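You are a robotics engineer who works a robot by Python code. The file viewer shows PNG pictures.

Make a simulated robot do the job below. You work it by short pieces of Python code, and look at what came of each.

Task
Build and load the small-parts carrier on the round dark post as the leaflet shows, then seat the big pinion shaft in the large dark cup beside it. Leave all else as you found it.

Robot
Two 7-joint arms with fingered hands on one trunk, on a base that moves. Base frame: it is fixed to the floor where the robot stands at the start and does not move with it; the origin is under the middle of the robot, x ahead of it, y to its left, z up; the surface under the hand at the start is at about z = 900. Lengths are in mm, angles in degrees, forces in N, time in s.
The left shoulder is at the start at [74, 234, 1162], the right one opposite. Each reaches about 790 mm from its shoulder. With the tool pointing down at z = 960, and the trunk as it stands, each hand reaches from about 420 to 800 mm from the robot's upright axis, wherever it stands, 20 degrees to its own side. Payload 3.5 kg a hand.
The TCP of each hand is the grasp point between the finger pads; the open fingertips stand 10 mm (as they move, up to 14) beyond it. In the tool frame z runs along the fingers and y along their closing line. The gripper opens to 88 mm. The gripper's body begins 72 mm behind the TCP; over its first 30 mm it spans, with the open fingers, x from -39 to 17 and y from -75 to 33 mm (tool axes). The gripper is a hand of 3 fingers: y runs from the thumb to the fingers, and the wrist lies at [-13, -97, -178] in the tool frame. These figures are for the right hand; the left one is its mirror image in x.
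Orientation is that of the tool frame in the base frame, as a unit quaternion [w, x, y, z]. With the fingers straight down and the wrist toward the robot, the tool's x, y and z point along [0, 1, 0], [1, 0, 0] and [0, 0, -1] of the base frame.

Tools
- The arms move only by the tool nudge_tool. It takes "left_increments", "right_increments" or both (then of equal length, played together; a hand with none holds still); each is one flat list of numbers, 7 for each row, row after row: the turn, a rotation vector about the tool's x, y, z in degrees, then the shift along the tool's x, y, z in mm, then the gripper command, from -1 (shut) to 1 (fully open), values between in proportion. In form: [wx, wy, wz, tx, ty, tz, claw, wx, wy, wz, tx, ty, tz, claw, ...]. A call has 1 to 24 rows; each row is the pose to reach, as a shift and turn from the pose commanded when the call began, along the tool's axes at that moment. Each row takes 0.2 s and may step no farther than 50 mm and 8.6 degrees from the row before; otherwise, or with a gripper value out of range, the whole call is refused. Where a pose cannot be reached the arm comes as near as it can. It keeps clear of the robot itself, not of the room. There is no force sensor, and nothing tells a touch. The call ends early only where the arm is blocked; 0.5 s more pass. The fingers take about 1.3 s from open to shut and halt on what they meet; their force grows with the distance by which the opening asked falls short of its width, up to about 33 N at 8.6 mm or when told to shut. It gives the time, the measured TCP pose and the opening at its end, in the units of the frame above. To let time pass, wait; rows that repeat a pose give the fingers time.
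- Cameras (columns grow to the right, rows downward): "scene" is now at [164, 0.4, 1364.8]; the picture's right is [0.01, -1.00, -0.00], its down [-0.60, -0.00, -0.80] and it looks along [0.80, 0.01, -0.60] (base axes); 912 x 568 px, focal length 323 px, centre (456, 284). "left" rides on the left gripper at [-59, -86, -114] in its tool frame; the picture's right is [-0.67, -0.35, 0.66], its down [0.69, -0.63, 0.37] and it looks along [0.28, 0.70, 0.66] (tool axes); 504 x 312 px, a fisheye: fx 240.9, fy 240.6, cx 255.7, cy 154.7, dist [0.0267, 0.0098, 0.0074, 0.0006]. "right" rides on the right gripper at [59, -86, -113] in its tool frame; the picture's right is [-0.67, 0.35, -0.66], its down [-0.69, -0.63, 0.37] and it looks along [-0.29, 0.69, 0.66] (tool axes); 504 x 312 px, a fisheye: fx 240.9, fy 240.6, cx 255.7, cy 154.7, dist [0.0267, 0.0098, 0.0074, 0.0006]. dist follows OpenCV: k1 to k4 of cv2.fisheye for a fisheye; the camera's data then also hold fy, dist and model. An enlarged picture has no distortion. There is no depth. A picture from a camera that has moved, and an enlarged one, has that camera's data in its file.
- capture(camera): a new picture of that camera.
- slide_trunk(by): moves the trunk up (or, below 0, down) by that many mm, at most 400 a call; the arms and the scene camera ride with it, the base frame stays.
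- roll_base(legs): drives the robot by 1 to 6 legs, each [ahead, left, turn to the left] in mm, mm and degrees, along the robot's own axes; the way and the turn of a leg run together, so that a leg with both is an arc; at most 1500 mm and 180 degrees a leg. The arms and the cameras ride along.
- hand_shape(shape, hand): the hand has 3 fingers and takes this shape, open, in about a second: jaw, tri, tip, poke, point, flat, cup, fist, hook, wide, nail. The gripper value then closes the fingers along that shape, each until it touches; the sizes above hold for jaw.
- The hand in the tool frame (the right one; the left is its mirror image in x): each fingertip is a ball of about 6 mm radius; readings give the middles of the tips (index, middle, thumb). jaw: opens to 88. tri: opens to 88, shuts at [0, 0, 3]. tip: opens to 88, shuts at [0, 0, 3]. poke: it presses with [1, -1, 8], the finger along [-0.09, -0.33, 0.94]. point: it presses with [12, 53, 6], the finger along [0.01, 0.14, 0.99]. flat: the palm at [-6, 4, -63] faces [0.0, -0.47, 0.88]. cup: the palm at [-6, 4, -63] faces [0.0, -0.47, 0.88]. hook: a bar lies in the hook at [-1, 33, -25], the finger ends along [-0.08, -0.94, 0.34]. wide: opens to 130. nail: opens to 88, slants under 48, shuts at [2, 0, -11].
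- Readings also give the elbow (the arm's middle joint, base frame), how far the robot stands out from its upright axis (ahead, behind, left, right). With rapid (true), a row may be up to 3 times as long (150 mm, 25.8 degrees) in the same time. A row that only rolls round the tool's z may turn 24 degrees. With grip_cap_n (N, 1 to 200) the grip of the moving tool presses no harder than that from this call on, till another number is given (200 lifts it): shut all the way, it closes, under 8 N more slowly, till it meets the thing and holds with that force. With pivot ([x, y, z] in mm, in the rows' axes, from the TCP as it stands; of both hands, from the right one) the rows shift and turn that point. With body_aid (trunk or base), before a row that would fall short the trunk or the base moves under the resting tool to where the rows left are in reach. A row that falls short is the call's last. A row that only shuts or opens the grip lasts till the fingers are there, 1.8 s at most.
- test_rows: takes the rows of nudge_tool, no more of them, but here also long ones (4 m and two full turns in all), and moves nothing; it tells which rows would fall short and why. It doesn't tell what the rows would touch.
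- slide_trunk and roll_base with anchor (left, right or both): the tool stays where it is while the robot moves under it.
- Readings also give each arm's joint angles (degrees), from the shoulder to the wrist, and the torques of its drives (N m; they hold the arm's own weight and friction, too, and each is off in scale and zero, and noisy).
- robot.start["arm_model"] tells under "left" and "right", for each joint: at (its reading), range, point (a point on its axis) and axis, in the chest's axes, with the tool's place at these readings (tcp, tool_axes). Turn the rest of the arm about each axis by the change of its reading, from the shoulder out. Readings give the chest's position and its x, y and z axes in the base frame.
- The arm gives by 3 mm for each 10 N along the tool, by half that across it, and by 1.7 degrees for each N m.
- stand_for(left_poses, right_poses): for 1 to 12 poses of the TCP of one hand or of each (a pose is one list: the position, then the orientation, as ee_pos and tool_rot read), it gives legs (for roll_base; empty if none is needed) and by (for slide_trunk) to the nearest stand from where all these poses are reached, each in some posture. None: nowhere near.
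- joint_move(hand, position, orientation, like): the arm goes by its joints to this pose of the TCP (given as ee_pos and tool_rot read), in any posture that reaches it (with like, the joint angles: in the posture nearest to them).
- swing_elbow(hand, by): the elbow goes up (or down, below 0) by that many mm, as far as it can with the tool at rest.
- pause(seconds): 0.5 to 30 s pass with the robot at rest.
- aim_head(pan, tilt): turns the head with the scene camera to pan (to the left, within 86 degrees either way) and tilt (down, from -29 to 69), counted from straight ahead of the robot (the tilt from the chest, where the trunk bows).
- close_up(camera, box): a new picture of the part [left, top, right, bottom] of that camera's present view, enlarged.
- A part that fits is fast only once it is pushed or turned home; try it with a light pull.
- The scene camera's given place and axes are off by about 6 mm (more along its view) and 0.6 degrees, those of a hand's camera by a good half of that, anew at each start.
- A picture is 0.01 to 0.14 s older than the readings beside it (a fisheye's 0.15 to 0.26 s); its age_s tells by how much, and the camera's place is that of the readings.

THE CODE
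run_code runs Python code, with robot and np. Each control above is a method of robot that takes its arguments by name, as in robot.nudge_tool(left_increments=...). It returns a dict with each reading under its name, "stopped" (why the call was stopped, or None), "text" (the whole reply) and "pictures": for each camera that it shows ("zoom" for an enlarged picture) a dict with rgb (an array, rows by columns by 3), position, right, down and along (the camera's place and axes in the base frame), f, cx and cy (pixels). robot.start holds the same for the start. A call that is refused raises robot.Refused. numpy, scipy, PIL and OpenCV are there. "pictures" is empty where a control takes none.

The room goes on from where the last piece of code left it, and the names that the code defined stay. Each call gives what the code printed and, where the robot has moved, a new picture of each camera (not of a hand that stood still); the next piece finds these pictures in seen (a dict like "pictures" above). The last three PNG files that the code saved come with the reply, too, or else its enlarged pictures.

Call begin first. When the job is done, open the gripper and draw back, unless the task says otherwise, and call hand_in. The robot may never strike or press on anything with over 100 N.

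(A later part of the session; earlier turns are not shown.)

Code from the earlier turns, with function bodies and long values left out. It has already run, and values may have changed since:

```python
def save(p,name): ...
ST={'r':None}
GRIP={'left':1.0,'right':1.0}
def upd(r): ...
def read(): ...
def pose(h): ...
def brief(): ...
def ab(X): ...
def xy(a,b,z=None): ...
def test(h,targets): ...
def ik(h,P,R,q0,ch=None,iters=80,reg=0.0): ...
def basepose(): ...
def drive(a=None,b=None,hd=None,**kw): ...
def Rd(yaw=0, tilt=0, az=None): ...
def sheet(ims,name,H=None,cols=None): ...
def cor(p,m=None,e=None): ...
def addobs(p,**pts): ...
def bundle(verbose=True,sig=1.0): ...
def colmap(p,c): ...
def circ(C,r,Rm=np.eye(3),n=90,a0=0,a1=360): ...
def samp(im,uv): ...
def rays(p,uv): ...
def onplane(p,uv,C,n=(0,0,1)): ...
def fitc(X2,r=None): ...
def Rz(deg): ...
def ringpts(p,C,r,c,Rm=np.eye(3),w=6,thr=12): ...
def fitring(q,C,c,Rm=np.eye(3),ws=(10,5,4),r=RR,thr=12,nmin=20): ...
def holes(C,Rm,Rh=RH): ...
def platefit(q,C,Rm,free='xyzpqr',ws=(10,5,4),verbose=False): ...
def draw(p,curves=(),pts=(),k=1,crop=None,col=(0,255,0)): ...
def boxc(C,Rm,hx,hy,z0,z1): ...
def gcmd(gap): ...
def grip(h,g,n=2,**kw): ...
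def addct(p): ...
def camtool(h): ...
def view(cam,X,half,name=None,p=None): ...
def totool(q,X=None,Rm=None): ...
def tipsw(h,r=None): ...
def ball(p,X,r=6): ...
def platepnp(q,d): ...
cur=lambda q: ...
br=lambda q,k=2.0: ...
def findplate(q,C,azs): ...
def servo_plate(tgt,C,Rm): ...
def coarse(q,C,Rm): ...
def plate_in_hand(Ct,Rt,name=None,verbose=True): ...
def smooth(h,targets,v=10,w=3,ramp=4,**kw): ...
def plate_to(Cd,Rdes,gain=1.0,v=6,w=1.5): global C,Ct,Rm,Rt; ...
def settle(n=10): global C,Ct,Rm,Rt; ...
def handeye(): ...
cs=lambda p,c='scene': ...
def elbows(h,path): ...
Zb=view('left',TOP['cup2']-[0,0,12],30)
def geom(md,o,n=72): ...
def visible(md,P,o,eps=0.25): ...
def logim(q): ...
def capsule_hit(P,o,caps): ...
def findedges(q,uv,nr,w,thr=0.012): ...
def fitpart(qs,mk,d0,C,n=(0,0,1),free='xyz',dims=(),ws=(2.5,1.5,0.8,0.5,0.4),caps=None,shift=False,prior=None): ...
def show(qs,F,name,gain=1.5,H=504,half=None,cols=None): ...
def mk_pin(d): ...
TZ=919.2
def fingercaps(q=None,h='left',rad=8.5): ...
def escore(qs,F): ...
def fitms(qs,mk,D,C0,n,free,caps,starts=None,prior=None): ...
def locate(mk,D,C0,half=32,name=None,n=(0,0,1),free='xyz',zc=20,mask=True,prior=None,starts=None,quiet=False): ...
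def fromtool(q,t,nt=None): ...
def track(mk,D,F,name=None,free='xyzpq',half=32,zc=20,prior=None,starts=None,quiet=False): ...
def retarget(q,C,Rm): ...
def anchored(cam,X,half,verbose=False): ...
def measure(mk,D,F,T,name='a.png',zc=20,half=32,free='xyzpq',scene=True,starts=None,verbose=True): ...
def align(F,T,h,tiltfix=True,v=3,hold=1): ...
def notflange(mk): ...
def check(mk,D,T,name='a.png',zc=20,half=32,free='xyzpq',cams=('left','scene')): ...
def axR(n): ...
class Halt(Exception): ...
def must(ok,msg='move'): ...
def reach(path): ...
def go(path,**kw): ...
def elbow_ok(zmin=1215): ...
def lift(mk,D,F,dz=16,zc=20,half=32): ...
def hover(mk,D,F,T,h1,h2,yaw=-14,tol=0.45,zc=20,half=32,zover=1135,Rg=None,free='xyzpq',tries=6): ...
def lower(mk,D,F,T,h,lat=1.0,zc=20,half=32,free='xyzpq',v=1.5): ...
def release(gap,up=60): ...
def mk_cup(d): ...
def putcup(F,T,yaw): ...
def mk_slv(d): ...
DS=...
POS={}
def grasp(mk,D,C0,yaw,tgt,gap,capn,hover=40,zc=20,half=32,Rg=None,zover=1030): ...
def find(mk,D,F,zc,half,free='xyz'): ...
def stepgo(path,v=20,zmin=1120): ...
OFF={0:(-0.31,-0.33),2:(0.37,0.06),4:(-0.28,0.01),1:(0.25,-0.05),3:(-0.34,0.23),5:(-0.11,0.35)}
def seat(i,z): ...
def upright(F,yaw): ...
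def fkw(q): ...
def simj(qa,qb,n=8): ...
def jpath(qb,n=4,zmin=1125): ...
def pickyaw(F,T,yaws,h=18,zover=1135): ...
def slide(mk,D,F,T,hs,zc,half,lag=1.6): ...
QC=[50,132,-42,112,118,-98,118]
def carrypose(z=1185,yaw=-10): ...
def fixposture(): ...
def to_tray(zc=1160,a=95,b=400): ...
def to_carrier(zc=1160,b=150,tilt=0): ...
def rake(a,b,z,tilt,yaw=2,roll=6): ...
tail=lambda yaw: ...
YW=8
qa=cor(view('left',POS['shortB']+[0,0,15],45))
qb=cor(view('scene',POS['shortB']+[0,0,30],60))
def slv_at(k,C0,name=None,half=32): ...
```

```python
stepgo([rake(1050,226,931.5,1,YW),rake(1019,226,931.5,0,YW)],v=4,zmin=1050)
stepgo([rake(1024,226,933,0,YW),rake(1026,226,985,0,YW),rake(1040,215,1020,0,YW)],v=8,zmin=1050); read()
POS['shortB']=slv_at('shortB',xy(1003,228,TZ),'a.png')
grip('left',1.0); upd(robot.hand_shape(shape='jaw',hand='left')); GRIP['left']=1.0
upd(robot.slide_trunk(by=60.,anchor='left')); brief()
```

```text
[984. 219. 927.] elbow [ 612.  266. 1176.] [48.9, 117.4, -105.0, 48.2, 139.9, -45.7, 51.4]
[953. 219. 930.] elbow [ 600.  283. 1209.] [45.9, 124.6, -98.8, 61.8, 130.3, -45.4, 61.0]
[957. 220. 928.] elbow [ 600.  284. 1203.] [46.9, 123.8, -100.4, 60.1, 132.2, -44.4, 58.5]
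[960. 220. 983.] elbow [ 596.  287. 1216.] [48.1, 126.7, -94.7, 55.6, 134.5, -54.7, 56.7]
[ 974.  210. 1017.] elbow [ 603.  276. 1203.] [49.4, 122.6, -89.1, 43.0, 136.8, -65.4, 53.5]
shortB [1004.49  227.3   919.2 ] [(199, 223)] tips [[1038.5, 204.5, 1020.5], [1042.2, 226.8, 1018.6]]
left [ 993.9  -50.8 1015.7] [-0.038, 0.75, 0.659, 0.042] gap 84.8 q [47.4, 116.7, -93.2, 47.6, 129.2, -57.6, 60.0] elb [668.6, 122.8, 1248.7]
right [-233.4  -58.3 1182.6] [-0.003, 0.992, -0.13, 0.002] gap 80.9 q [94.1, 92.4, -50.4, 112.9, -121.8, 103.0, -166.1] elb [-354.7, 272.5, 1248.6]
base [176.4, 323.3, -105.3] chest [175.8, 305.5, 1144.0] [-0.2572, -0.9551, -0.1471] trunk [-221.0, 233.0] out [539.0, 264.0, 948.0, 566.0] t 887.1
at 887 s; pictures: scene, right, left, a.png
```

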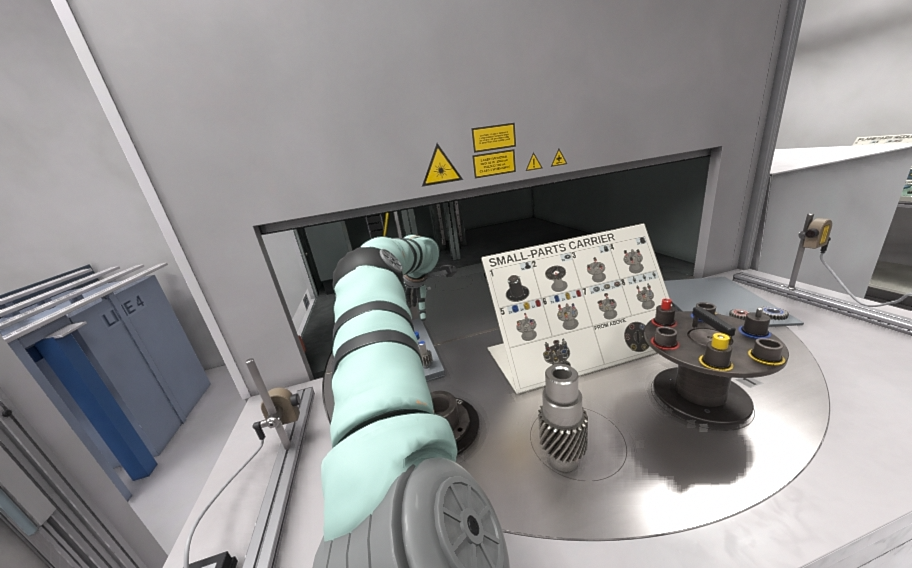

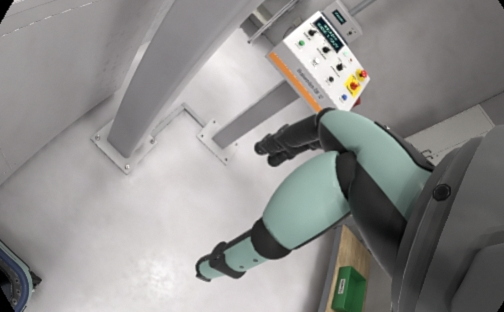

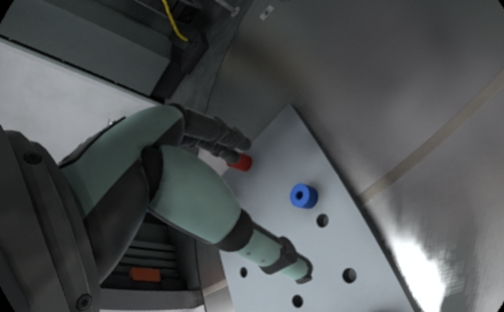

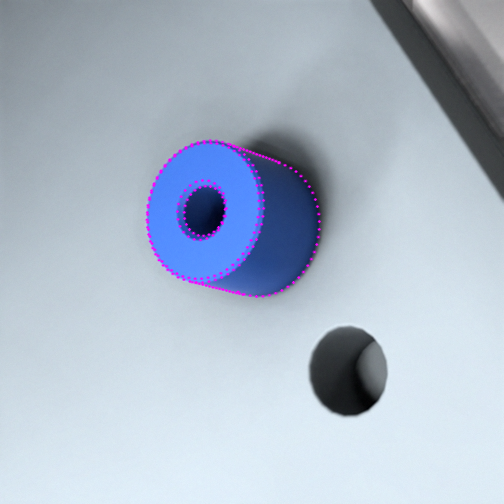

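```python
k='shortB'; D=DS[k]
F=grasp(mk_slv,D,POS[k],0,(1.5,-0.7,13.5),34,4,zc=8,half=24,Rg=Rd(0,1),zover=985,hover=35)
F=lift(mk_slv,D,F,zc=8,half=24)
to_carrier(); F=track(mk_slv,D,F,zc=8,half=24)
T=seat(0,29.8); Rg=pickyaw(F,T,(12,5,-10))
F=hover(mk_slv,D,F,T,27,19,Rg=Rg,zc=8,half=24,tol=0.4); print(ST['r']['left_joint angles'])
F=slide(mk_slv,D,F,T,(12,5,-0.7),8,24)
must((F['C']-T)[2]<1.5,'not down')
release(34,45); G=check(mk_slv,D,T,'b.png',zc=8,half=24)
```

```text
part [1002.79  227.3   919.2 ] n [0. 0.] in tool [ 2.78 -0.8  48.77] [-0.05  0.63] med 0.05 sc 0.164 [(159, 172)]
part [1003.29  227.73  919.26] n [-0.09 -0.04] in tool [-0.4  -0.52 25.8 ] [-0.05  0.63] med 0.03 sc 0.164 [(173, 186)] gap 34.2
part [1004.14  228.15  919.51] n [-0.11 -0.13] in tool [ 1.89 -1.25 12.76] [-0.05  0.63] med 0.03 sc 0.164 [(197, 203)] gap 34.2
part [1003.72  226.65  920.51] n [-0.17 -0.09] in tool [ 1.6  -0.71 13.71] [-0.05  0.63] med 0.03 sc 0.164 [(192, 204)] gap 34.2
part [1004.17  227.96  920.69] n [ 0.32 -0.88] in tool [ 2.92 -0.27 13.54] [-0.85  1.13] med 0.02 sc 0.168 [(162, 167)] gap 18.8
part [1004.79  228.87  934.79] n [ 0.78 -2.12] in tool [ 3.37 -0.2  13.69] [-2.11  1.5 ] med 0.04 sc 0.158 [(144, 157)] gap 17.4
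[1001.  225. 1005.] elbow [ 624.  290. 1216.] [-63.1, 108.2, -0.8, 30.7, 164.4, -48.1, 31.2]
left hand would fall short: row 1 (row 1: joint 1, 5 at its end (1 is at the shoulder); short by 95.0 mm and 10.0 degrees; another posture of the arm reaches the last pose; with body_aid the robot looks for a place from which the rows are in reach)
Traceback (most recent call last):
  File "code96", line 17, in to_carrier
    stepgo([(xy(P[0]-3,P[1],max(P[2],1005)),None),(xy(min(P[0],930),min(P[1],b0-180),max(P[2],1045)),Rd(-10,tilt)),(xy(850,b0-230,1075),Rd(-10,tilt)),(xy(750,b0-280,1105),Rd(-10,tilt)),(xy(680,b0-330,zc),Rd(-10,tilt))])
    ~~~~~~^^^^^^^^^^^^^^^^^^^^^^^^^^^^^^^^^^^^^^^^^^^^^^^^^^^^^^^^^^^^^^^^^^^^^^^^^^^^^^^^^^^^^^^^^^^^^^^^^^^^^^^^^^^^^^^^^^^^^^^^^^^^^^^^^^^^^^^^^^^^^^^^^^^^^^^^^^^^^^^^^^^^^^^^^^^^^^^^^^^^^^^^^^^^^^^^^^^^^^^^^^^^^^^^^
  File "code90", line 4, in stepgo
    go(tg,v=v); e=ab(ST['r']['left_elbow']); print(ab(pose('left')[0]).round(),'elbow',e.round(),ST['r']['left_joint angles'])
    ~~^^^^^^^^
  File "code72", line 13, in go
    must(reach(path),'out of reach'); must(move('left',path,**kw))
    ~~~~^^^^^^^^^^^^^^^^^^^^^^^^^^^^
  File "code72", line 7, in must
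    if not ok: raise Halt(msg)
               ^^^^^^^^^^^^^^^
Halt: out of reach
at 916 s; pictures: scene, left, a.png, b.png
```

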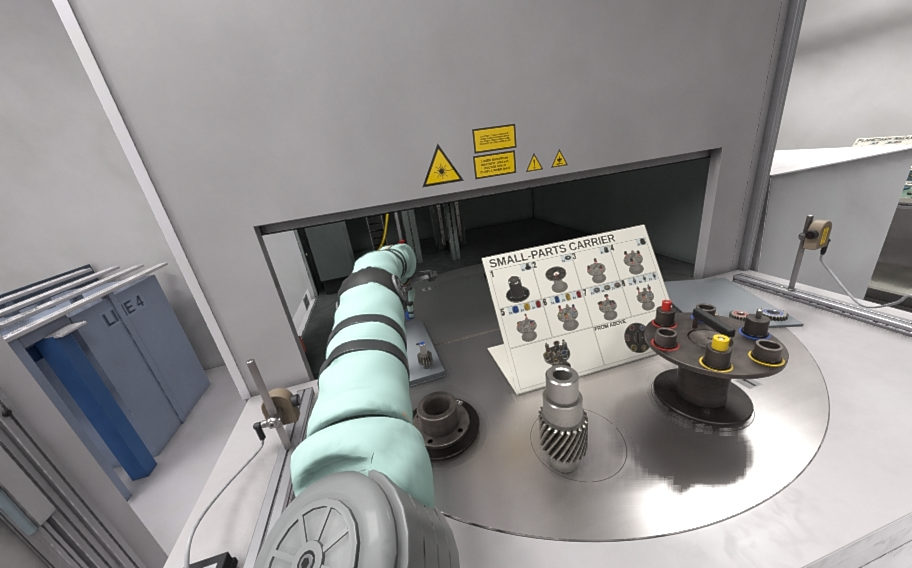

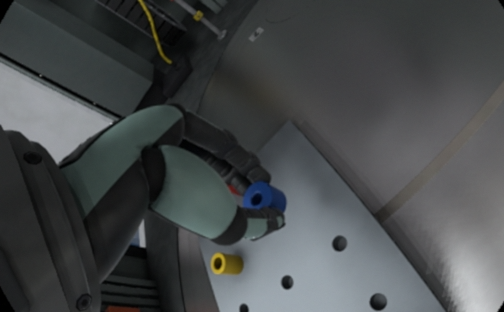

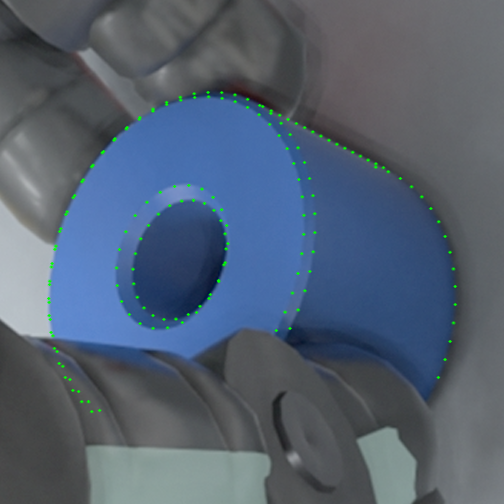

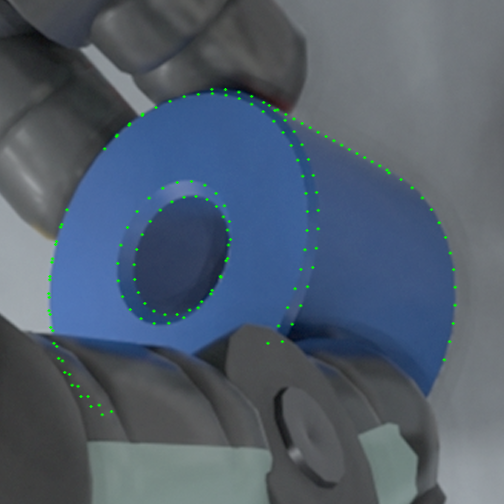

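```python
def unwind(P=None,R=None,like=(50,118,-105,45,135,-52,45),maxdev=45):
    P0_,R0=pose('left'); P=P0_+xy(-15,-5,10) if P is None else P; R=R0 if R is None else R
    qa=np.array(ST['r']['left_joint angles']); qb,e=ik('left',P,R,like); must(e<1,'ik')
    X=np.array([fkw(qa+(qb-qa)*t)[0] for t in np.linspace(0,1,13)]); print('unwind to',qb.round(),'dev',ab(X.min(0)-X[0]).round(),ab(X.max(0)-X[0]).round())
    must(np.linalg.norm(X-X[0],axis=1).max()<maxdev,'wide swing'); jpath(qb,zmin=975); read()
def to_carrier(zc=1160,b=150,tilt=0):
    P=ab(pose('left')[0]); b0=ab(basepose()[0])[1]
    if P[2]<1000: stepgo([(xy(P[0]-3,P[1],1005),None)])
    path=[(xy(min(P[0],930),min(P[1],b0-180),max(P[2],1045)),Rd(-10,tilt)),(xy(850,b0-230,1075),Rd(-10,tilt)),(xy(750,b0-280,1105),Rd(-10,tilt)),(xy(680,b0-330,zc),Rd(-10,tilt))]
    if ST['r']['left_joint angles'][0]<-10 or not reach(path): unwind()
    stepgo(path)
    drive(65,b,-105); robot.aim_head(pan=50,tilt=32); read(); fixposture()
to_carrier(); F=track(mk_slv,D,F,zc=8,half=24)
T=seat(0,29.8); Rg=pickyaw(F,T,(12,5,-10))
F=hover(mk_slv,D,F,T,27,19,Rg=Rg,zc=8,half=24,tol=0.4); print(ST['r']['left_joint angles'])
F=slide(mk_slv,D,F,T,(12,5,-0.7),8,24)
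must((F['C']-T)[2]<1.5,'not down')
release(34,45); G=check(mk_slv,D,T,'b.png',zc=8,half=24)
```

```text
unwind to [  55.  118. -108.   47.  145.  -45.   39.] dev [ -9. -46.  -4.] [ 0.  0. 22.]
Traceback (most recent call last):
  File "code106", line 14, in <module>
    to_carrier(); F=track(mk_slv,D,F,zc=8,half=24)
    ~~~~~~~~~~^^
  File "code106", line 11, in to_carrier
    if ST['r']['left_joint angles'][0]<-10 or not reach(path): unwind()
                                                               ~~~~~~^^
  File "code106", line 6, in unwind
    must(np.linalg.norm(X-X[0],axis=1).max()<maxdev,'wide swing'); jpath(qb,zmin=975); read()
    ~~~~^^^^^^^^^^^^^^^^^^^^^^^^^^^^^^^^^^^^^^^^^^^^^^^^^^^^^^^^^
  File "code72", line 7, in must
    if not ok: raise Halt(msg)
               ^^^^^^^^^^^^^^^
Halt: wide swing
at 916 s; pictures: none, as the robot has not moved
```

```python
unwind.__defaults__=(None,None,(50,118,-105,45,135,-52,45),62)
to_carrier(); F=track(mk_slv,D,F,zc=8,half=24)
T=seat(0,29.8); Rg=pickyaw(F,T,(12,5,-10))
F=hover(mk_slv,D,F,T,27,19,Rg=Rg,zc=8,half=24,tol=0.4); print(ST['r']['left_joint angles'])
F=slide(mk_slv,D,F,T,(12,5,-0.7),8,24)
must((F['C']-T)[2]<1.5,'not down')
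release(34,45); G=check(mk_slv,D,T,'b.png',zc=8,half=24)
```

```text
unwind to [  55.  118. -108.   47.  145.  -45.   39.] dev [ -9. -46.  -4.] [ 0.  0. 22.]
[ 995.  192. 1002.] [-42.6, 110.1, -17.2, 33.7, 158.4, -48.0, 33.7] []
[ 994.  180. 1019.] [-16.6, 113.9, -45.6, 38.4, 159.3, -45.7, 33.7] []
[ 991.  191. 1026.] [23.4, 116.0, -80.1, 43.6, 150.7, -44.8, 36.6] []
[ 985.  217. 1013.] [48.9, 118.3, -103.9, 47.3, 147.0, -44.0, 38.3] []
[ 928.  178. 1044.] elbow [ 587.  338. 1293.] [49.8, 130.3, -91.2, 68.8, 128.7, -43.8, 46.3]
[ 851.  128. 1078.] elbow [ 554.  347. 1338.] [40.1, 139.6, -74.4, 88.0, 120.2, -49.2, 67.0]
[ 750.   79. 1104.] elbow [ 533.  362. 1354.] [43.1, 144.8, -60.1, 106.6, 113.3, -66.1, 93.6]
[ 679.   25. 1161.] elbow [ 559.  345. 1333.] [48.8, 136.1, -40.4, 106.7, 122.1, -98.1, 112.4]
drive [] now a,b [ 70.51 147.58] -104.9 t 937.1
part [ 662.08 -178.52 1147.5 ] n [-0.16 -0.59] in tool [ 3.95  0.47 13.78] [-0.67 -0.08] med 0.07 sc 0.161 [(133, 148)] gap 17.2
yaw 12
 hand only: off [ 1.24 -0.71 27.63] n [ 1.69 -0.82] [(151, 162)]
 off [ 1.79 -0.28 26.88] n [ 1.31 -0.69] in tool [ 4.55  0.24 13.72] [-1.6   1.05] med 0.06 [(141, 150), (148, 174)] gap 16.9
 hand only: off [-0.86 -0.43 20.48] n [0.76 0.  ] [(153, 162)]
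 off [-0.37 -0.06 19.79] n [0.43 0.12] in tool [ 4.53  0.18 13.64] [-1.59  1.16] med 0.06 [(140, 152), (144, 179)] gap 16.9
[-35.2, 143.2, 36.2, 85.7, 137.1, -113.7, 159.3]
 hand only: off [-0.59  0.19 12.55] n [0.28 0.88] [(151, 162)]
 off [-0.15  0.53 11.96] n [0.   0.93] in tool [ 4.33  0.25 13.6 ] [-0.67  0.94] med 0.06 [(142, 150), (146, 178)] gap 16.9
 hand only: off [-0.71 -0.2   5.2 ] n [0.03 0.52] [(154, 164)]
 off [-0.15  0.26  4.43] n [-0.29  0.52] in tool [ 4.55  0.44 13.73] [-1.02  0.55] med 0.06 [(136, 147), (146, 177)] gap 16.9
 hand only: off [-0.6  -0.11  0.82] n [0.09 0.54] [(155, 164)]
 off [-0.06  0.34  0.11] n [-0.31  0.49] in tool [ 4.52  0.39 13.65] [-1.02  0.51] med 0.06 [(137, 149), (150, 178)] gap 16.9
 seat: off [-0.07  0.49 -0.  ] n [-0.23  0.06] med 0.06 [(177, 184), (192, 218)]
at 988 s; pictures: scene, right, left, a.png, b.png
```

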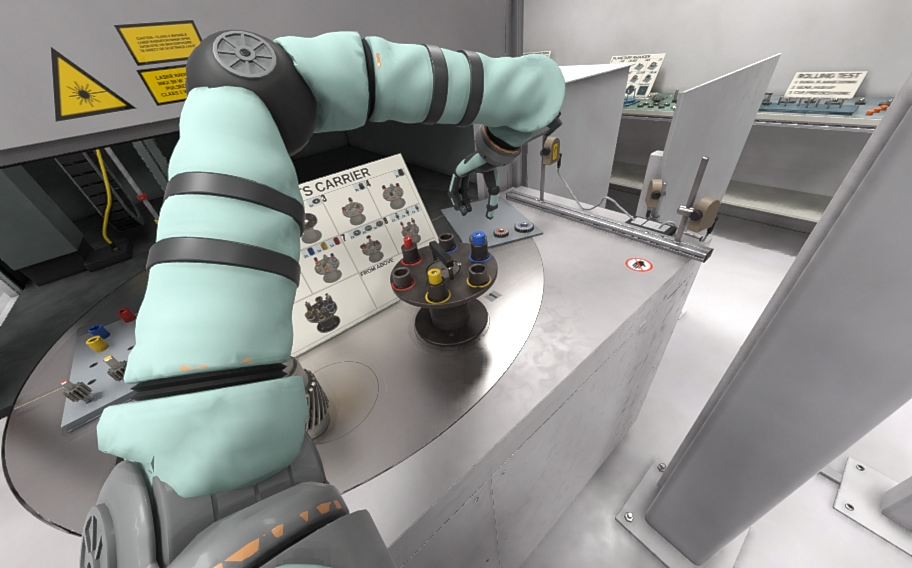

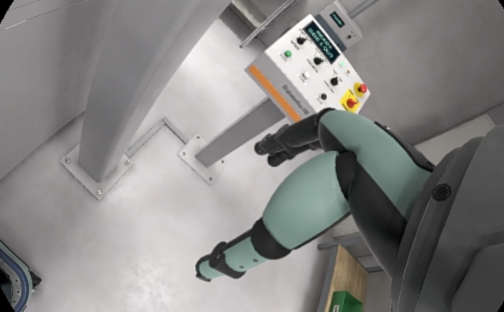

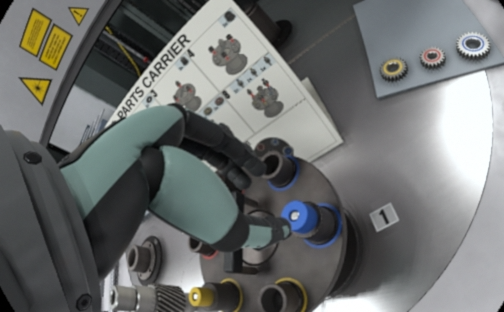

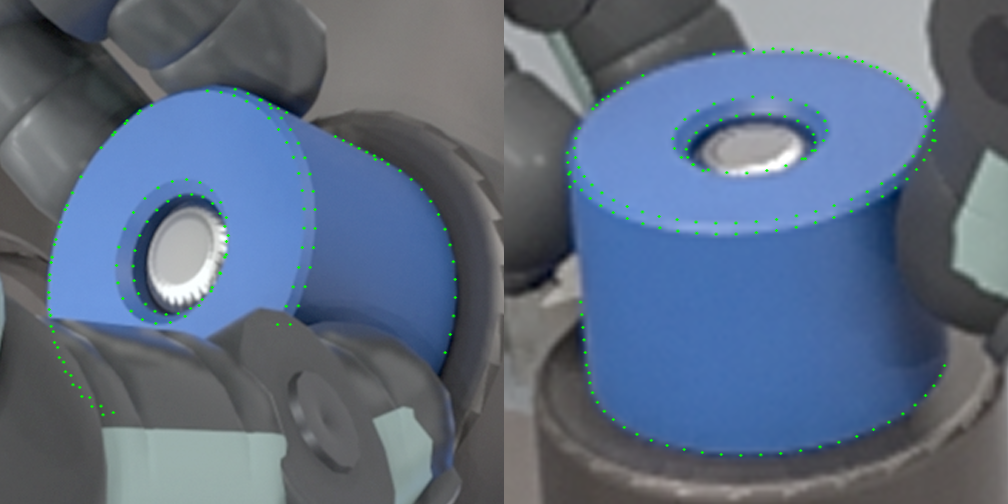

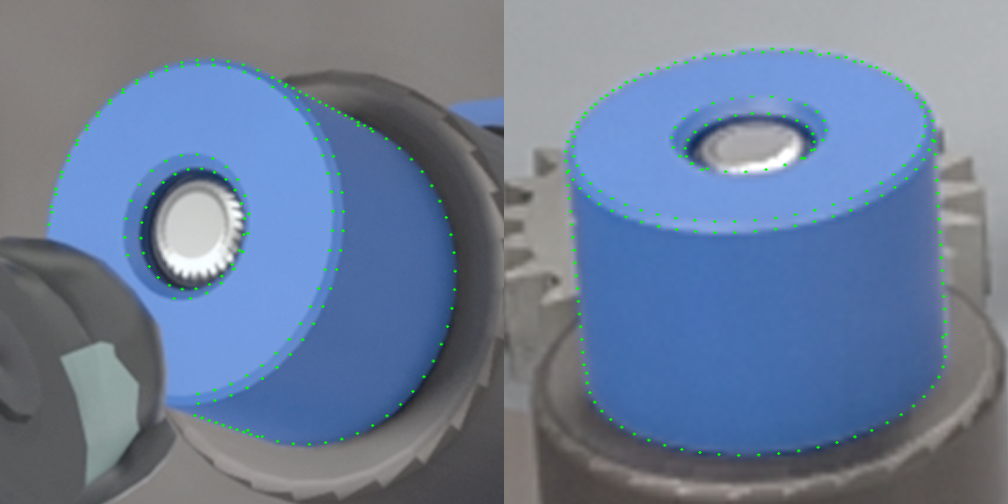

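```python
OFF[0]=(-0.38,0.16)
def mk_floor(d): return dict(solid=[(11.58,15.58,0,23.2)],circ=[(11.55,d['zf'])],sil=[])
for z0 in (3,5,7):
    G=fitpart([cor(Zb)],mk_floor,dict(zf=z0),xy(916.3,285.5,TZ),free='',dims=['zf'],ws=(1.5,1,0.6)); print(G['d'],G['inl'],G['med'])
to_tray(a=88,b=410)
k='longY'; D=DS[k]
for tilt in (5,6.5,8):
    Rg=Rd(0,tilt); G=POS[k]-Rg@np.array([2,-0.7,25.0])
    if reach([(np.r_[G[:2],995],Rg),(G,Rg)]): break
print(tilt)
F=grasp(mk_slv,D,POS[k],0,(2,-0.7,25.0),32,4,zc=14,half=26,Rg=Rg,zover=995,hover=35)
F=lift(mk_slv,D,F,zc=14,half=26); print(ST['r']['left_fingertips'])
```

```text
{'zf': np.float64(4.912141985844427)} [(11, 23)] 0.1262063370559176
{'zf': np.float64(6.79634348568664)} [(22, 25)] 0.12502135095490083
{'zf': np.float64(6.860769211950247)} [(18, 25)] 0.12813441234866169
[ 603. -228. 1172.] [-11.3, 108.5, 45.2, 101.3, 134.9, -147.3, 140.2] []
[ 592. -236. 1172.] [17.8, 118.7, 7.9, 102.5, 131.7, -130.6, 130.2] []
[ 607. -224. 1179.] [32.0, 125.7, -11.1, 103.6, 129.3, -119.8, 123.9] []
[ 646. -192. 1182.] [53.2, 130.5, -35.3, 104.8, 125.7, -112.2, 118.9] []
drive [] now a,b [ 85.33 412.54] -104.8 t 1003.8
drive [] now a,b [ 84.3  411.75] -105.0 t 1006.0
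[72.8, 136.7, -94.5, 83.2, 106.0, -58.9, 69.2] [ 574.42  434.89 1282.7 ]
left hand would fall short: row 1, 2 (row 1: joint 3 at its end (1 is at the shoulder); short by 21.0 mm and 1.0 degrees; another posture of the arm reaches the last pose; with body_aid the robot looks for a place from which the rows are in reach)
6.5
part [1021.56  336.81  919.2 ] n [0. 0.] in tool [ 4.04 -3.32 61.4 ] [-0.07  6.16] med 0.03 sc 0.169 [(174, 184)]
part [1022.03  337.35  918.37] n [ 0.02 -0.01] in tool [ 1.58 -0.36 35.88] [-0.07  6.16] med 0.04 sc 0.170 [(211, 221)] gap 31.1
!! ['left hand out of reach, approached as far as the arm can: row 2 (row 2: joint 1, 3 at its end (1 is at the shoulder); short by 5.0 mm and 0.0 degrees)']
Traceback (most recent call last):
  File "code108", line 12, in <module>
    F=grasp(mk_slv,D,POS[k],0,(2,-0.7,25.0),32,4,zc=14,half=26,Rg=Rg,zover=995,hover=35)
  File "code87", line 13, in grasp
    must(move('left',[(P+[e[0],e[1],0],R),(P+e,R)],v=8,hold=1)); read()
    ~~~~^^^^^^^^^^^^^^^^^^^^^^^^^^^^^^^^^^^^^^^^^^^^^^^^^^^^^^^
  File "code72", line 7, in must
    if not ok: raise Halt(msg)
               ^^^^^^^^^^^^^^^
Halt: move
at 1023 s; pictures: scene, right, left, 1625_zoom.png, 1629_zoom.png
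```

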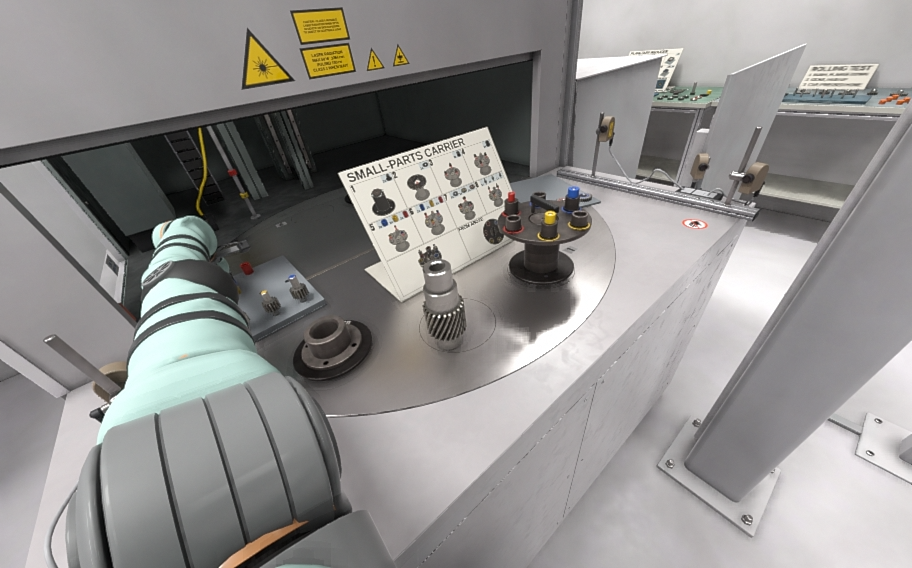

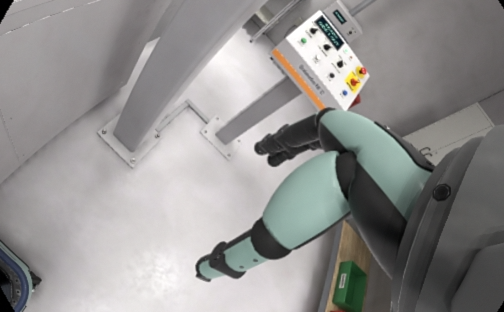

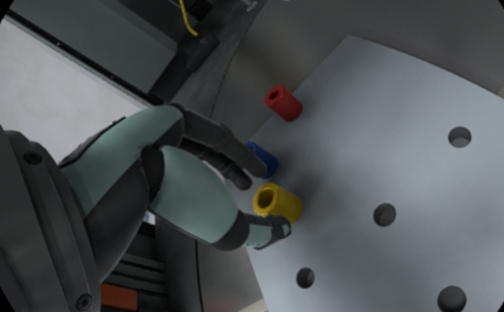

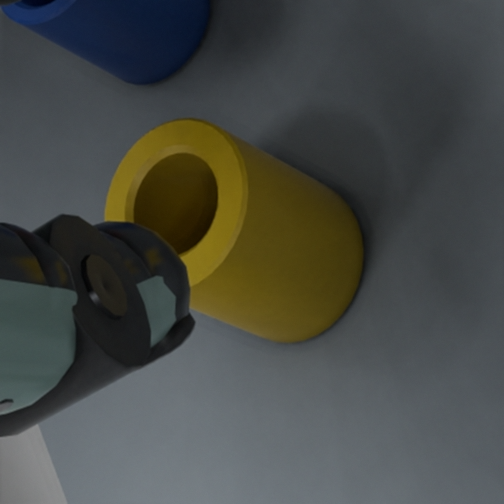

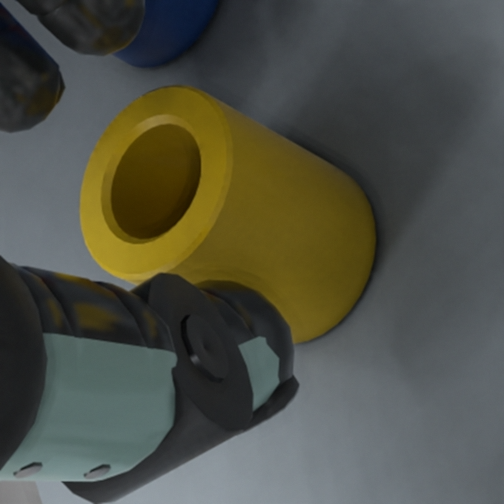

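```python
print(ST['r']['left_joint angles'],ab(pose('left')[0]))
go((pose('left')[0]+xy(-3,0,55),None),v=10); print(ST['r']['left_joint angles'])
unwind(P=xy(1015,310,995),R=Rd(0,6.5),like=(20,103,-70,30,150,-45,35))
Rg=Rd(0,6.5); G=POS[k]-Rg@np.array([2,-0.7,25.0]); print(reach([(np.r_[G[:2],990],Rg),(G-[0,0,3],Rg)]),ST['r']['left_joint angles'])
```

```text
[169.2, 132.8, -143.2, 12.5, 78.6, -50.9, 21.8] [1018.44  335.21  951.7 ]
[148.8, 133.6, -125.7, 28.4, 79.2, -61.1, 32.9]
Traceback (most recent call last):
  File "code109", line 4, in <module>
    unwind(P=xy(1015,310,995),R=Rd(0,6.5),like=(20,103,-70,30,150,-45,35))
    ~~~~~~^^^^^^^^^^^^^^^^^^^^^^^^^^^^^^^^^^^^^^^^^^^^^^^^^^^^^^^^^^^^^^^^
  File "code106", line 4, in unwind
    qa=np.array(ST['r']['left_joint angles']); qb,e=ik('left',P,R,like); must(e<1,'ik')
                                                                         ~~~~^^^^^^^^^^
  File "code72", line 7, in must
    if not ok: raise Halt(msg)
               ^^^^^^^^^^^^^^^
Halt: ik
at 1027 s; pictures: scene, left
```

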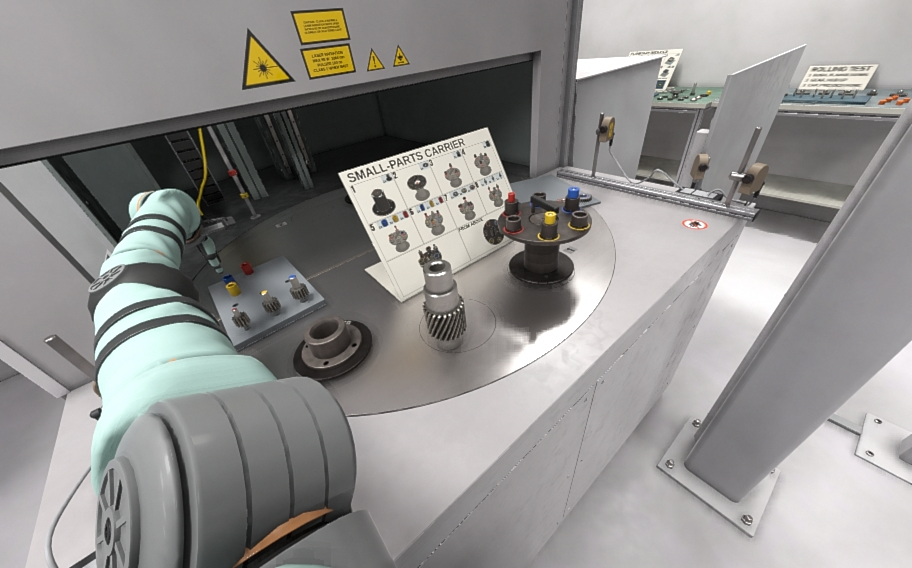

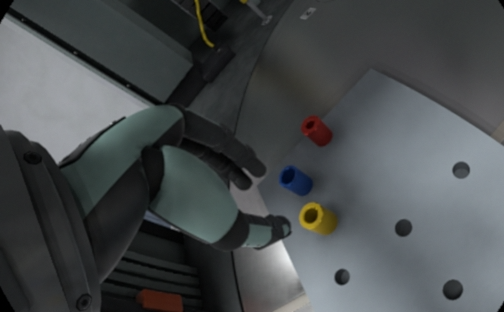

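```python
Rg=Rd(0,6.5); G=POS[k]-Rg@np.array([2,-0.7,25.0]); good=None
for via in [(995,200,1005),(985,170,1010),(1000,230,1000)]:
    t=test('left',[(xy(*via),Rd(0,4)),(np.r_[G[:2],995],Rg),(G-[0,0,4],Rg)]).split('\n')[0]; print(via,t[:140])
    if t.startswith('every') and good is None: good=via
must(good is not None)
stepgo([(xy(*good),Rd(0,4)),(np.r_[G[:2],995],Rg)],v=20)
F=grasp(mk_slv,D,POS[k],0,(2,-0.7,25.0),32,4,zc=14,half=26,Rg=Rg,zover=990,hover=35); print(ST['r']['left_joint angles'])
F=lift(mk_slv,D,F,zc=14,half=26); print(ST['r']['left_fingertips'])
```

```text
(995, 200, 1005) left hand would fall short: row 1, 3 (row 1: joint 1, 3 at its end (1 is at the shoulder); short by 40.0 mm and 1.0 degrees; another posture
(985, 170, 1010) left hand would fall short: row 1, 2, 3 (row 1: joint 1, 3 at its end (1 is at the shoulder); short by 53.0 mm and 1.0 degrees; another post
(1000, 230, 1000) left hand would fall short: row 1, 3 (row 1: joint 1, 3 at its end (1 is at the shoulder); short by 18.0 mm and 1.0 degrees; another posture
Traceback (most recent call last):
  File "code110", line 6, in <module>
    must(good is not None)
    ~~~~^^^^^^^^^^^^^^^^^^
  File "code72", line 7, in must
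    if not ok: raise Halt(msg)
               ^^^^^^^^^^^^^^^
Halt: move
at 1031 s; pictures: scene
```

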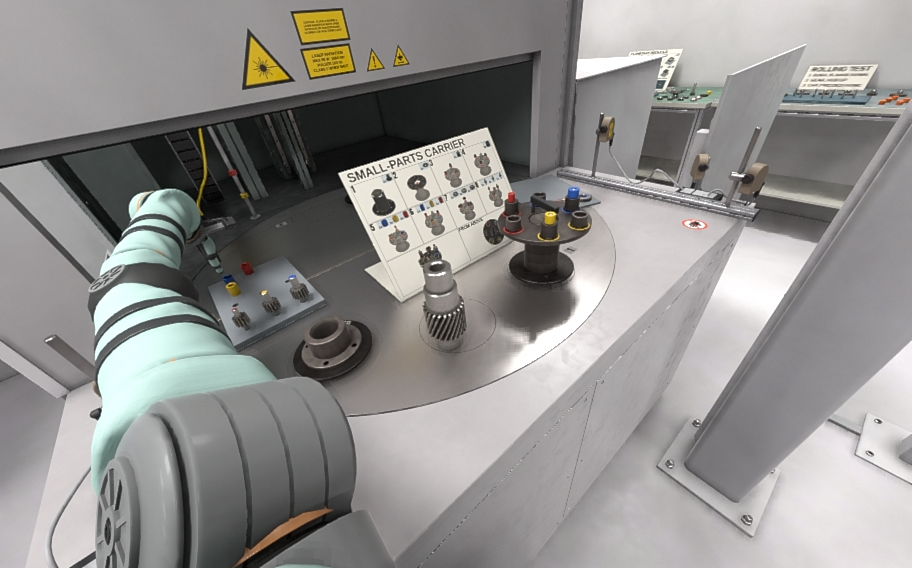

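```python
stepgo([(xy(955,290,1025),Rd(0,4))],v=20)
upd(robot.swing_elbow(hand='left',by=130.)); print(ST['r']['left_joint angles'],ab(ST['r']['left_elbow']))
def detour(G,Rg,zover=995):
    for via in [(1000,230,1000),(995,200,1005),(985,170,1010),(1005,260,995)]:
        t=test('left',[(xy(*via),Rd(0,4)),(np.r_[G[:2],zover],Rg),(G-[0,0,4],Rg)]).split('\n')[0]; print(via,t[:140])
        if t.startswith('every'): return stepgo([(xy(*via),Rd(0,4)),(np.r_[G[:2],zover],Rg)],v=20)
    raise Halt('no detour')
detour(G,Rg)
F=grasp(mk_slv,D,POS[k],0,(2,-0.7,25.0),32,4,zc=14,half=26,Rg=Rg,zover=990,hover=35); print(ST['r']['left_joint angles'])
F=lift(mk_slv,D,F,zc=14,half=26); print(ST['r']['left_fingertips'])
```

```text
[ 957.  290. 1024.] elbow [ 600.  443. 1148.] [137.1, 143.0, -115.3, 62.6, 74.9, -79.8, 60.6]
[62.5, 129.5, -106.3, 64.8, 119.2, -40.8, 55.1] [ 589.73  402.45 1275.6 ]
(1000, 230, 1000) left hand would fall short: row 2, 3 (row 2: joint 3, 5 at its end (1 is at the shoulder); short by 36.0 mm and 1.0 degrees; another posture
(995, 200, 1005) left hand would fall short: row 2, 3 (row 2: joint 3, 5 at its end (1 is at the shoulder); short by 34.0 mm and 1.0 degrees; another posture
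(985, 170, 1010) left hand would fall short: row 2, 3 (row 2: joint 3, 5 at its end (1 is at the shoulder); short by 23.0 mm and 0.0 degrees; another posture
(1005, 260, 995) every row is in reach
[1005.  261.  994.] elbow [ 616.  328. 1219.] [67.6, 110.1, -128.3, 36.5, 154.5, -40.4, 32.4]
[1021.  335.  996.] elbow [ 621.  400. 1193.] [-55.7, 94.1, 22.5, 32.0, 124.9, -45.6, 35.7]
part [1020.16  336.1   919.2 ] n [0. 0.] in tool [ 4.18 -5.46 58.43] [-0.17  6.38] med 0.09 sc 0.164 [(157, 173)]
part [1021.93  337.79  919.07] n [-0.02 -0.01] in tool [ 2.34 -1.15 38.16] [-0.17  6.38] med 0.03 sc 0.173 [(203, 216)] gap 31.1
part [1021.91  338.03  919.  ] n [-0.05 -0.01] in tool [ 2.43 -0.53 24.37] [-0.17  6.38] med 0.03 sc 0.174 [(218, 223)] gap 31.1
part [1019.61  340.01  918.68] n [ 2.29 -1.39] in tool [ 4.47 -2.76 24.61] [-1.57  8.7 ] med 0.09 sc 0.122 [(127, 178)] gap 14.1
[-41.3, 90.5, 10.0, 32.4, 117.7, -41.0, 37.5]
part [1020.33  339.73  935.42] n [-0.8  -1.41] in tool [ 4.27 -2.75 24.11] [-1.66  5.65] med 0.03 sc 0.154 [(156, 171)] gap 14.7
[[-5.3, 11.1, 4.4], [9.1, 14.0, 2.7], [-0.3, -16.2, 3.5]]
at 1064 s; pictures: scene, left, a.png, b.png
```

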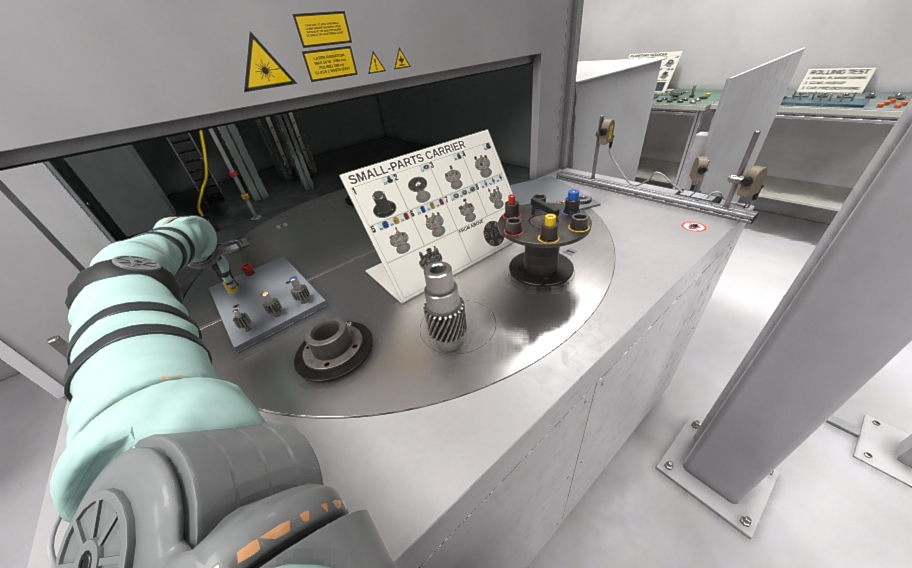

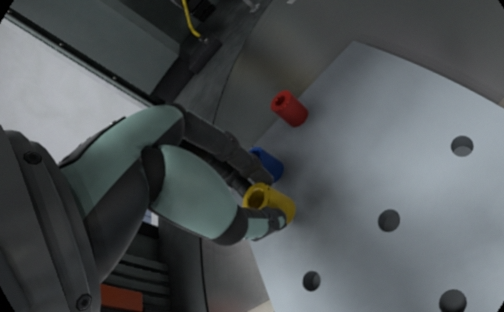

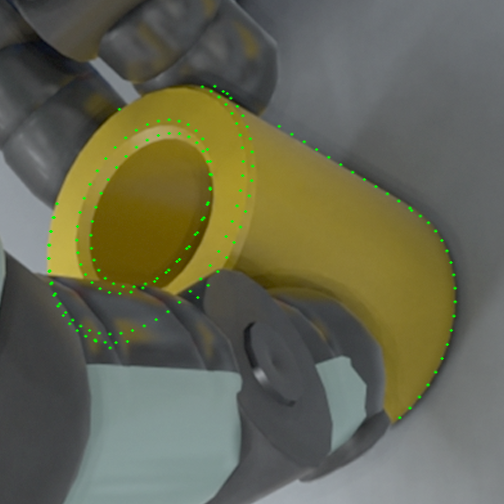

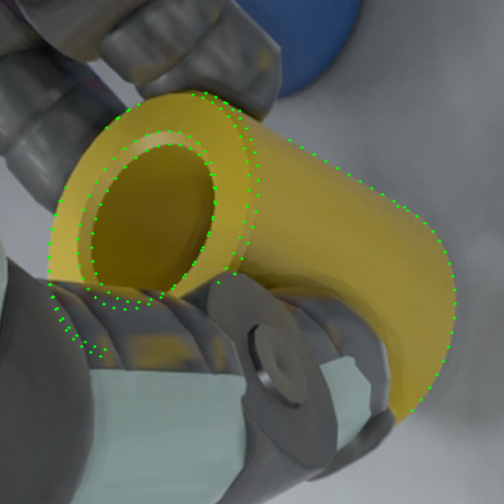

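```python
stepgo([(xy(1017,338,1000),None),(xy(1000,255,1008),Rd(0,5))],v=15)
to_carrier(tilt=4); F=track(mk_slv,D,F,zc=14,half=26)
T=seat(5,6.8); Rg=pickyaw(F,T,(0,-10),h=20)
F=hover(mk_slv,D,F,T,28,19.5,Rg=Rg,zc=14,half=26,tol=0.4); print(ST['r']['left_joint angles']); save(F['qs'][1],'b.png')
```

```text
[1016.  338. 1001.] elbow [ 623.  412. 1193.] [-60.3, 92.3, 30.9, 34.7, 119.7, -46.6, 38.2]
[1000.  256. 1006.] elbow [ 622.  387. 1188.] [-45.9, 94.5, 34.1, 39.4, 100.7, -59.0, 54.3]
unwind to [  52.  118. -101.   51.  131.  -41.   49.] dev [ -35. -112.  -33.] [ 0.  0. 10.]
Traceback (most recent call last):
  File "code112", line 3, in <module>
    to_carrier(tilt=4); F=track(mk_slv,D,F,zc=14,half=26)
    ~~~~~~~~~~^^^^^^^^
  File "code106", line 11, in to_carrier
    if ST['r']['left_joint angles'][0]<-10 or not reach(path): unwind()
                                                               ~~~~~~^^
  File "code106", line 6, in unwind
    must(np.linalg.norm(X-X[0],axis=1).max()<maxdev,'wide swing'); jpath(qb,zmin=975); read()
    ~~~~^^^^^^^^^^^^^^^^^^^^^^^^^^^^^^^^^^^^^^^^^^^^^^^^^^^^^^^^^
  File "code72", line 7, in must
    if not ok: raise Halt(msg)
               ^^^^^^^^^^^^^^^
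Halt: wide swing
at 1070 s; pictures: scene, left
```

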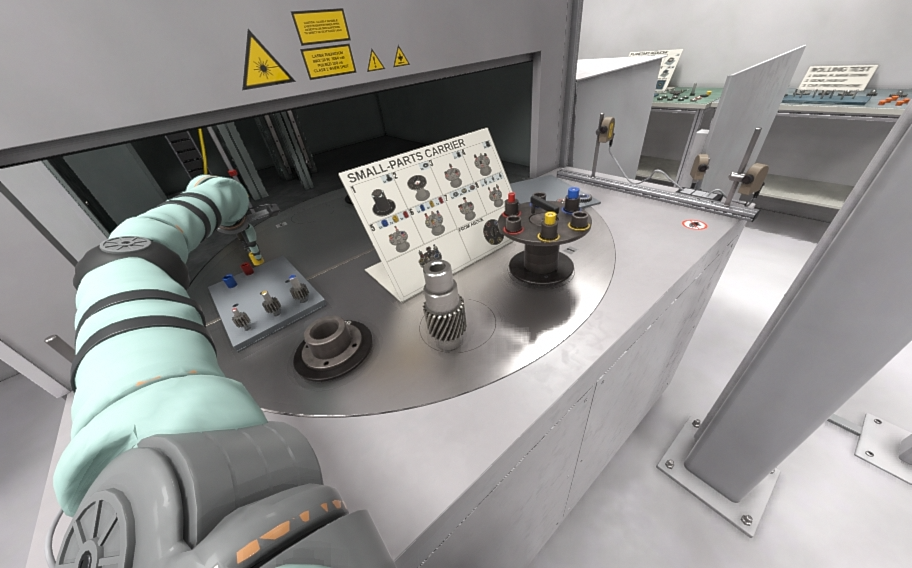

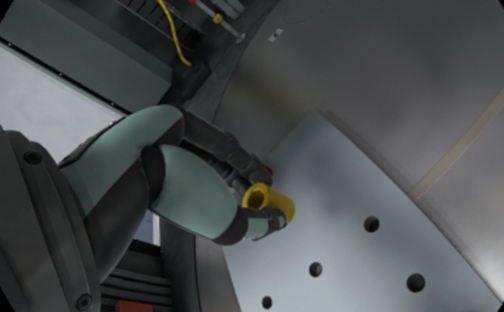

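```python
def to_carrier(zc=1160,b=150,tilt=0):
    P=ab(pose('left')[0]); b0=ab(basepose()[0])[1]
    if P[2]<1000: stepgo([(xy(P[0]-3,P[1],1005),None)])
    path=[(xy(min(P[0],930),min(P[1],b0-210),max(P[2],1045)),Rd(-10,tilt)),(xy(850,b0-235,1075),Rd(-10,tilt)),(xy(750,b0-280,1105),Rd(-10,tilt)),(xy(680,b0-330,zc),Rd(-10,tilt))]
    if not reach(path): unwind()
    stepgo(path)
    drive(65,b,-105); robot.aim_head(pan=50,tilt=32); read(); fixposture()
def fixposture():
    q=ST['r']['left_joint angles']
    if q[1]<112 or q[0]>85 or q[0]<-15:
        P,R=pose('left'); go((np.r_[P[:2],1195],R),v=20)
        qb,e=ik('left',*carrypose(1195),QC); jpath(qb,zmin=1150); read()
to_carrier(tilt=4); F=track(mk_slv,D,F,zc=14,half=26)
T=seat(5,6.8); Rg=pickyaw(F,T,(0,-10),h=20)
F=hover(mk_slv,D,F,T,28,19.5,Rg=Rg,zc=14,half=26,tol=0.4); print(ST['r']['left_joint angles']); save(F['qs'][1],'b.png')
```

```text
[ 928.  202. 1047.] elbow [ 619.  429. 1170.] [-47.6, 83.7, 62.4, 66.8, 85.1, -81.1, 66.6]
[ 850.  176. 1074.] elbow [ 613.  448. 1154.] [-44.9, 78.6, 69.6, 88.5, 87.0, -102.8, 85.5]
[ 750.  133. 1104.] elbow [ 616.  434. 1176.] [-47.5, 83.7, 73.7, 105.2, 100.3, -122.1, 112.1]
[ 681.   82. 1162.] elbow [ 612.  377. 1222.] [-50.3, 97.5, 82.5, 104.8, 119.3, -139.8, 133.1]
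drive [] now a,b [ 66.04 149.18] -104.8 t 1083.4
[ 607. -230. 1168.] [-33.4, 108.4, 65.5, 101.1, 125.8, -138.2, 131.1] []
[ 582. -250. 1167.] [2.2, 116.7, 24.8, 102.5, 126.7, -128.3, 126.2] []
[ 596. -236. 1182.] [23.0, 124.8, -1.0, 102.6, 127.3, -119.3, 121.6] []
[ 639. -190. 1194.] [52.9, 129.6, -32.3, 103.7, 128.1, -116.2, 120.7] []
part [ 640.6  -182.6  1161.11] n [6.32 1.67] in tool [ 6.55  1.33 30.45] [2.79 5.81] med 0.10 sc 0.127 [(80, 114)] gap 11.8
yaw 0
 hand only: off [-4.08 -2.27 33.2 ] n [-1.1  -1.85] [(138, 164)]
 off [-4.44 -2.5  33.54] n [-1.41 -1.82] in tool [ 4.98 -2.87 23.48] [1.04 4.32] med 0.07 [(142, 169), (203, 216)] gap 13.7
 hand only: off [ 0.59  0.55 17.46] n [-1.16 -0.78] [(142, 167)]
 off [ 0.21  0.37 17.82] n [-1.38 -0.84] in tool [ 5.73 -2.41 23.27] [-0.01  2.98] med 0.08 [(138, 170), (188, 222)] gap 13.7
 hand only: off [ 0.75 -0.69 19.7 ] n [0.31 2.13] [(133, 166)]
 off [ 0.32 -0.92 20.07] n [-0.1   2.13] in tool [ 4.7  -2.44 23.68] [2.24 3.13] med 0.12 [(138, 170), (175, 211)] gap 12.9
 hand only: off [ 0.46  0.39 18.46] n [ 0.28 -0.06] [(142, 167)]
 off [ 0.21  0.28 18.69] n [ 0.22 -0.12] in tool [ 4.62 -2.39 23.82] [2.18 3.2 ] med 0.06 [(142, 170), (184, 209)] gap 12.5
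[-22.7, 141.2, 29.9, 107.3, 134.8, -111.8, 161.1]
at 1126 s; pictures: scene, right, left, a.png, b.png
```

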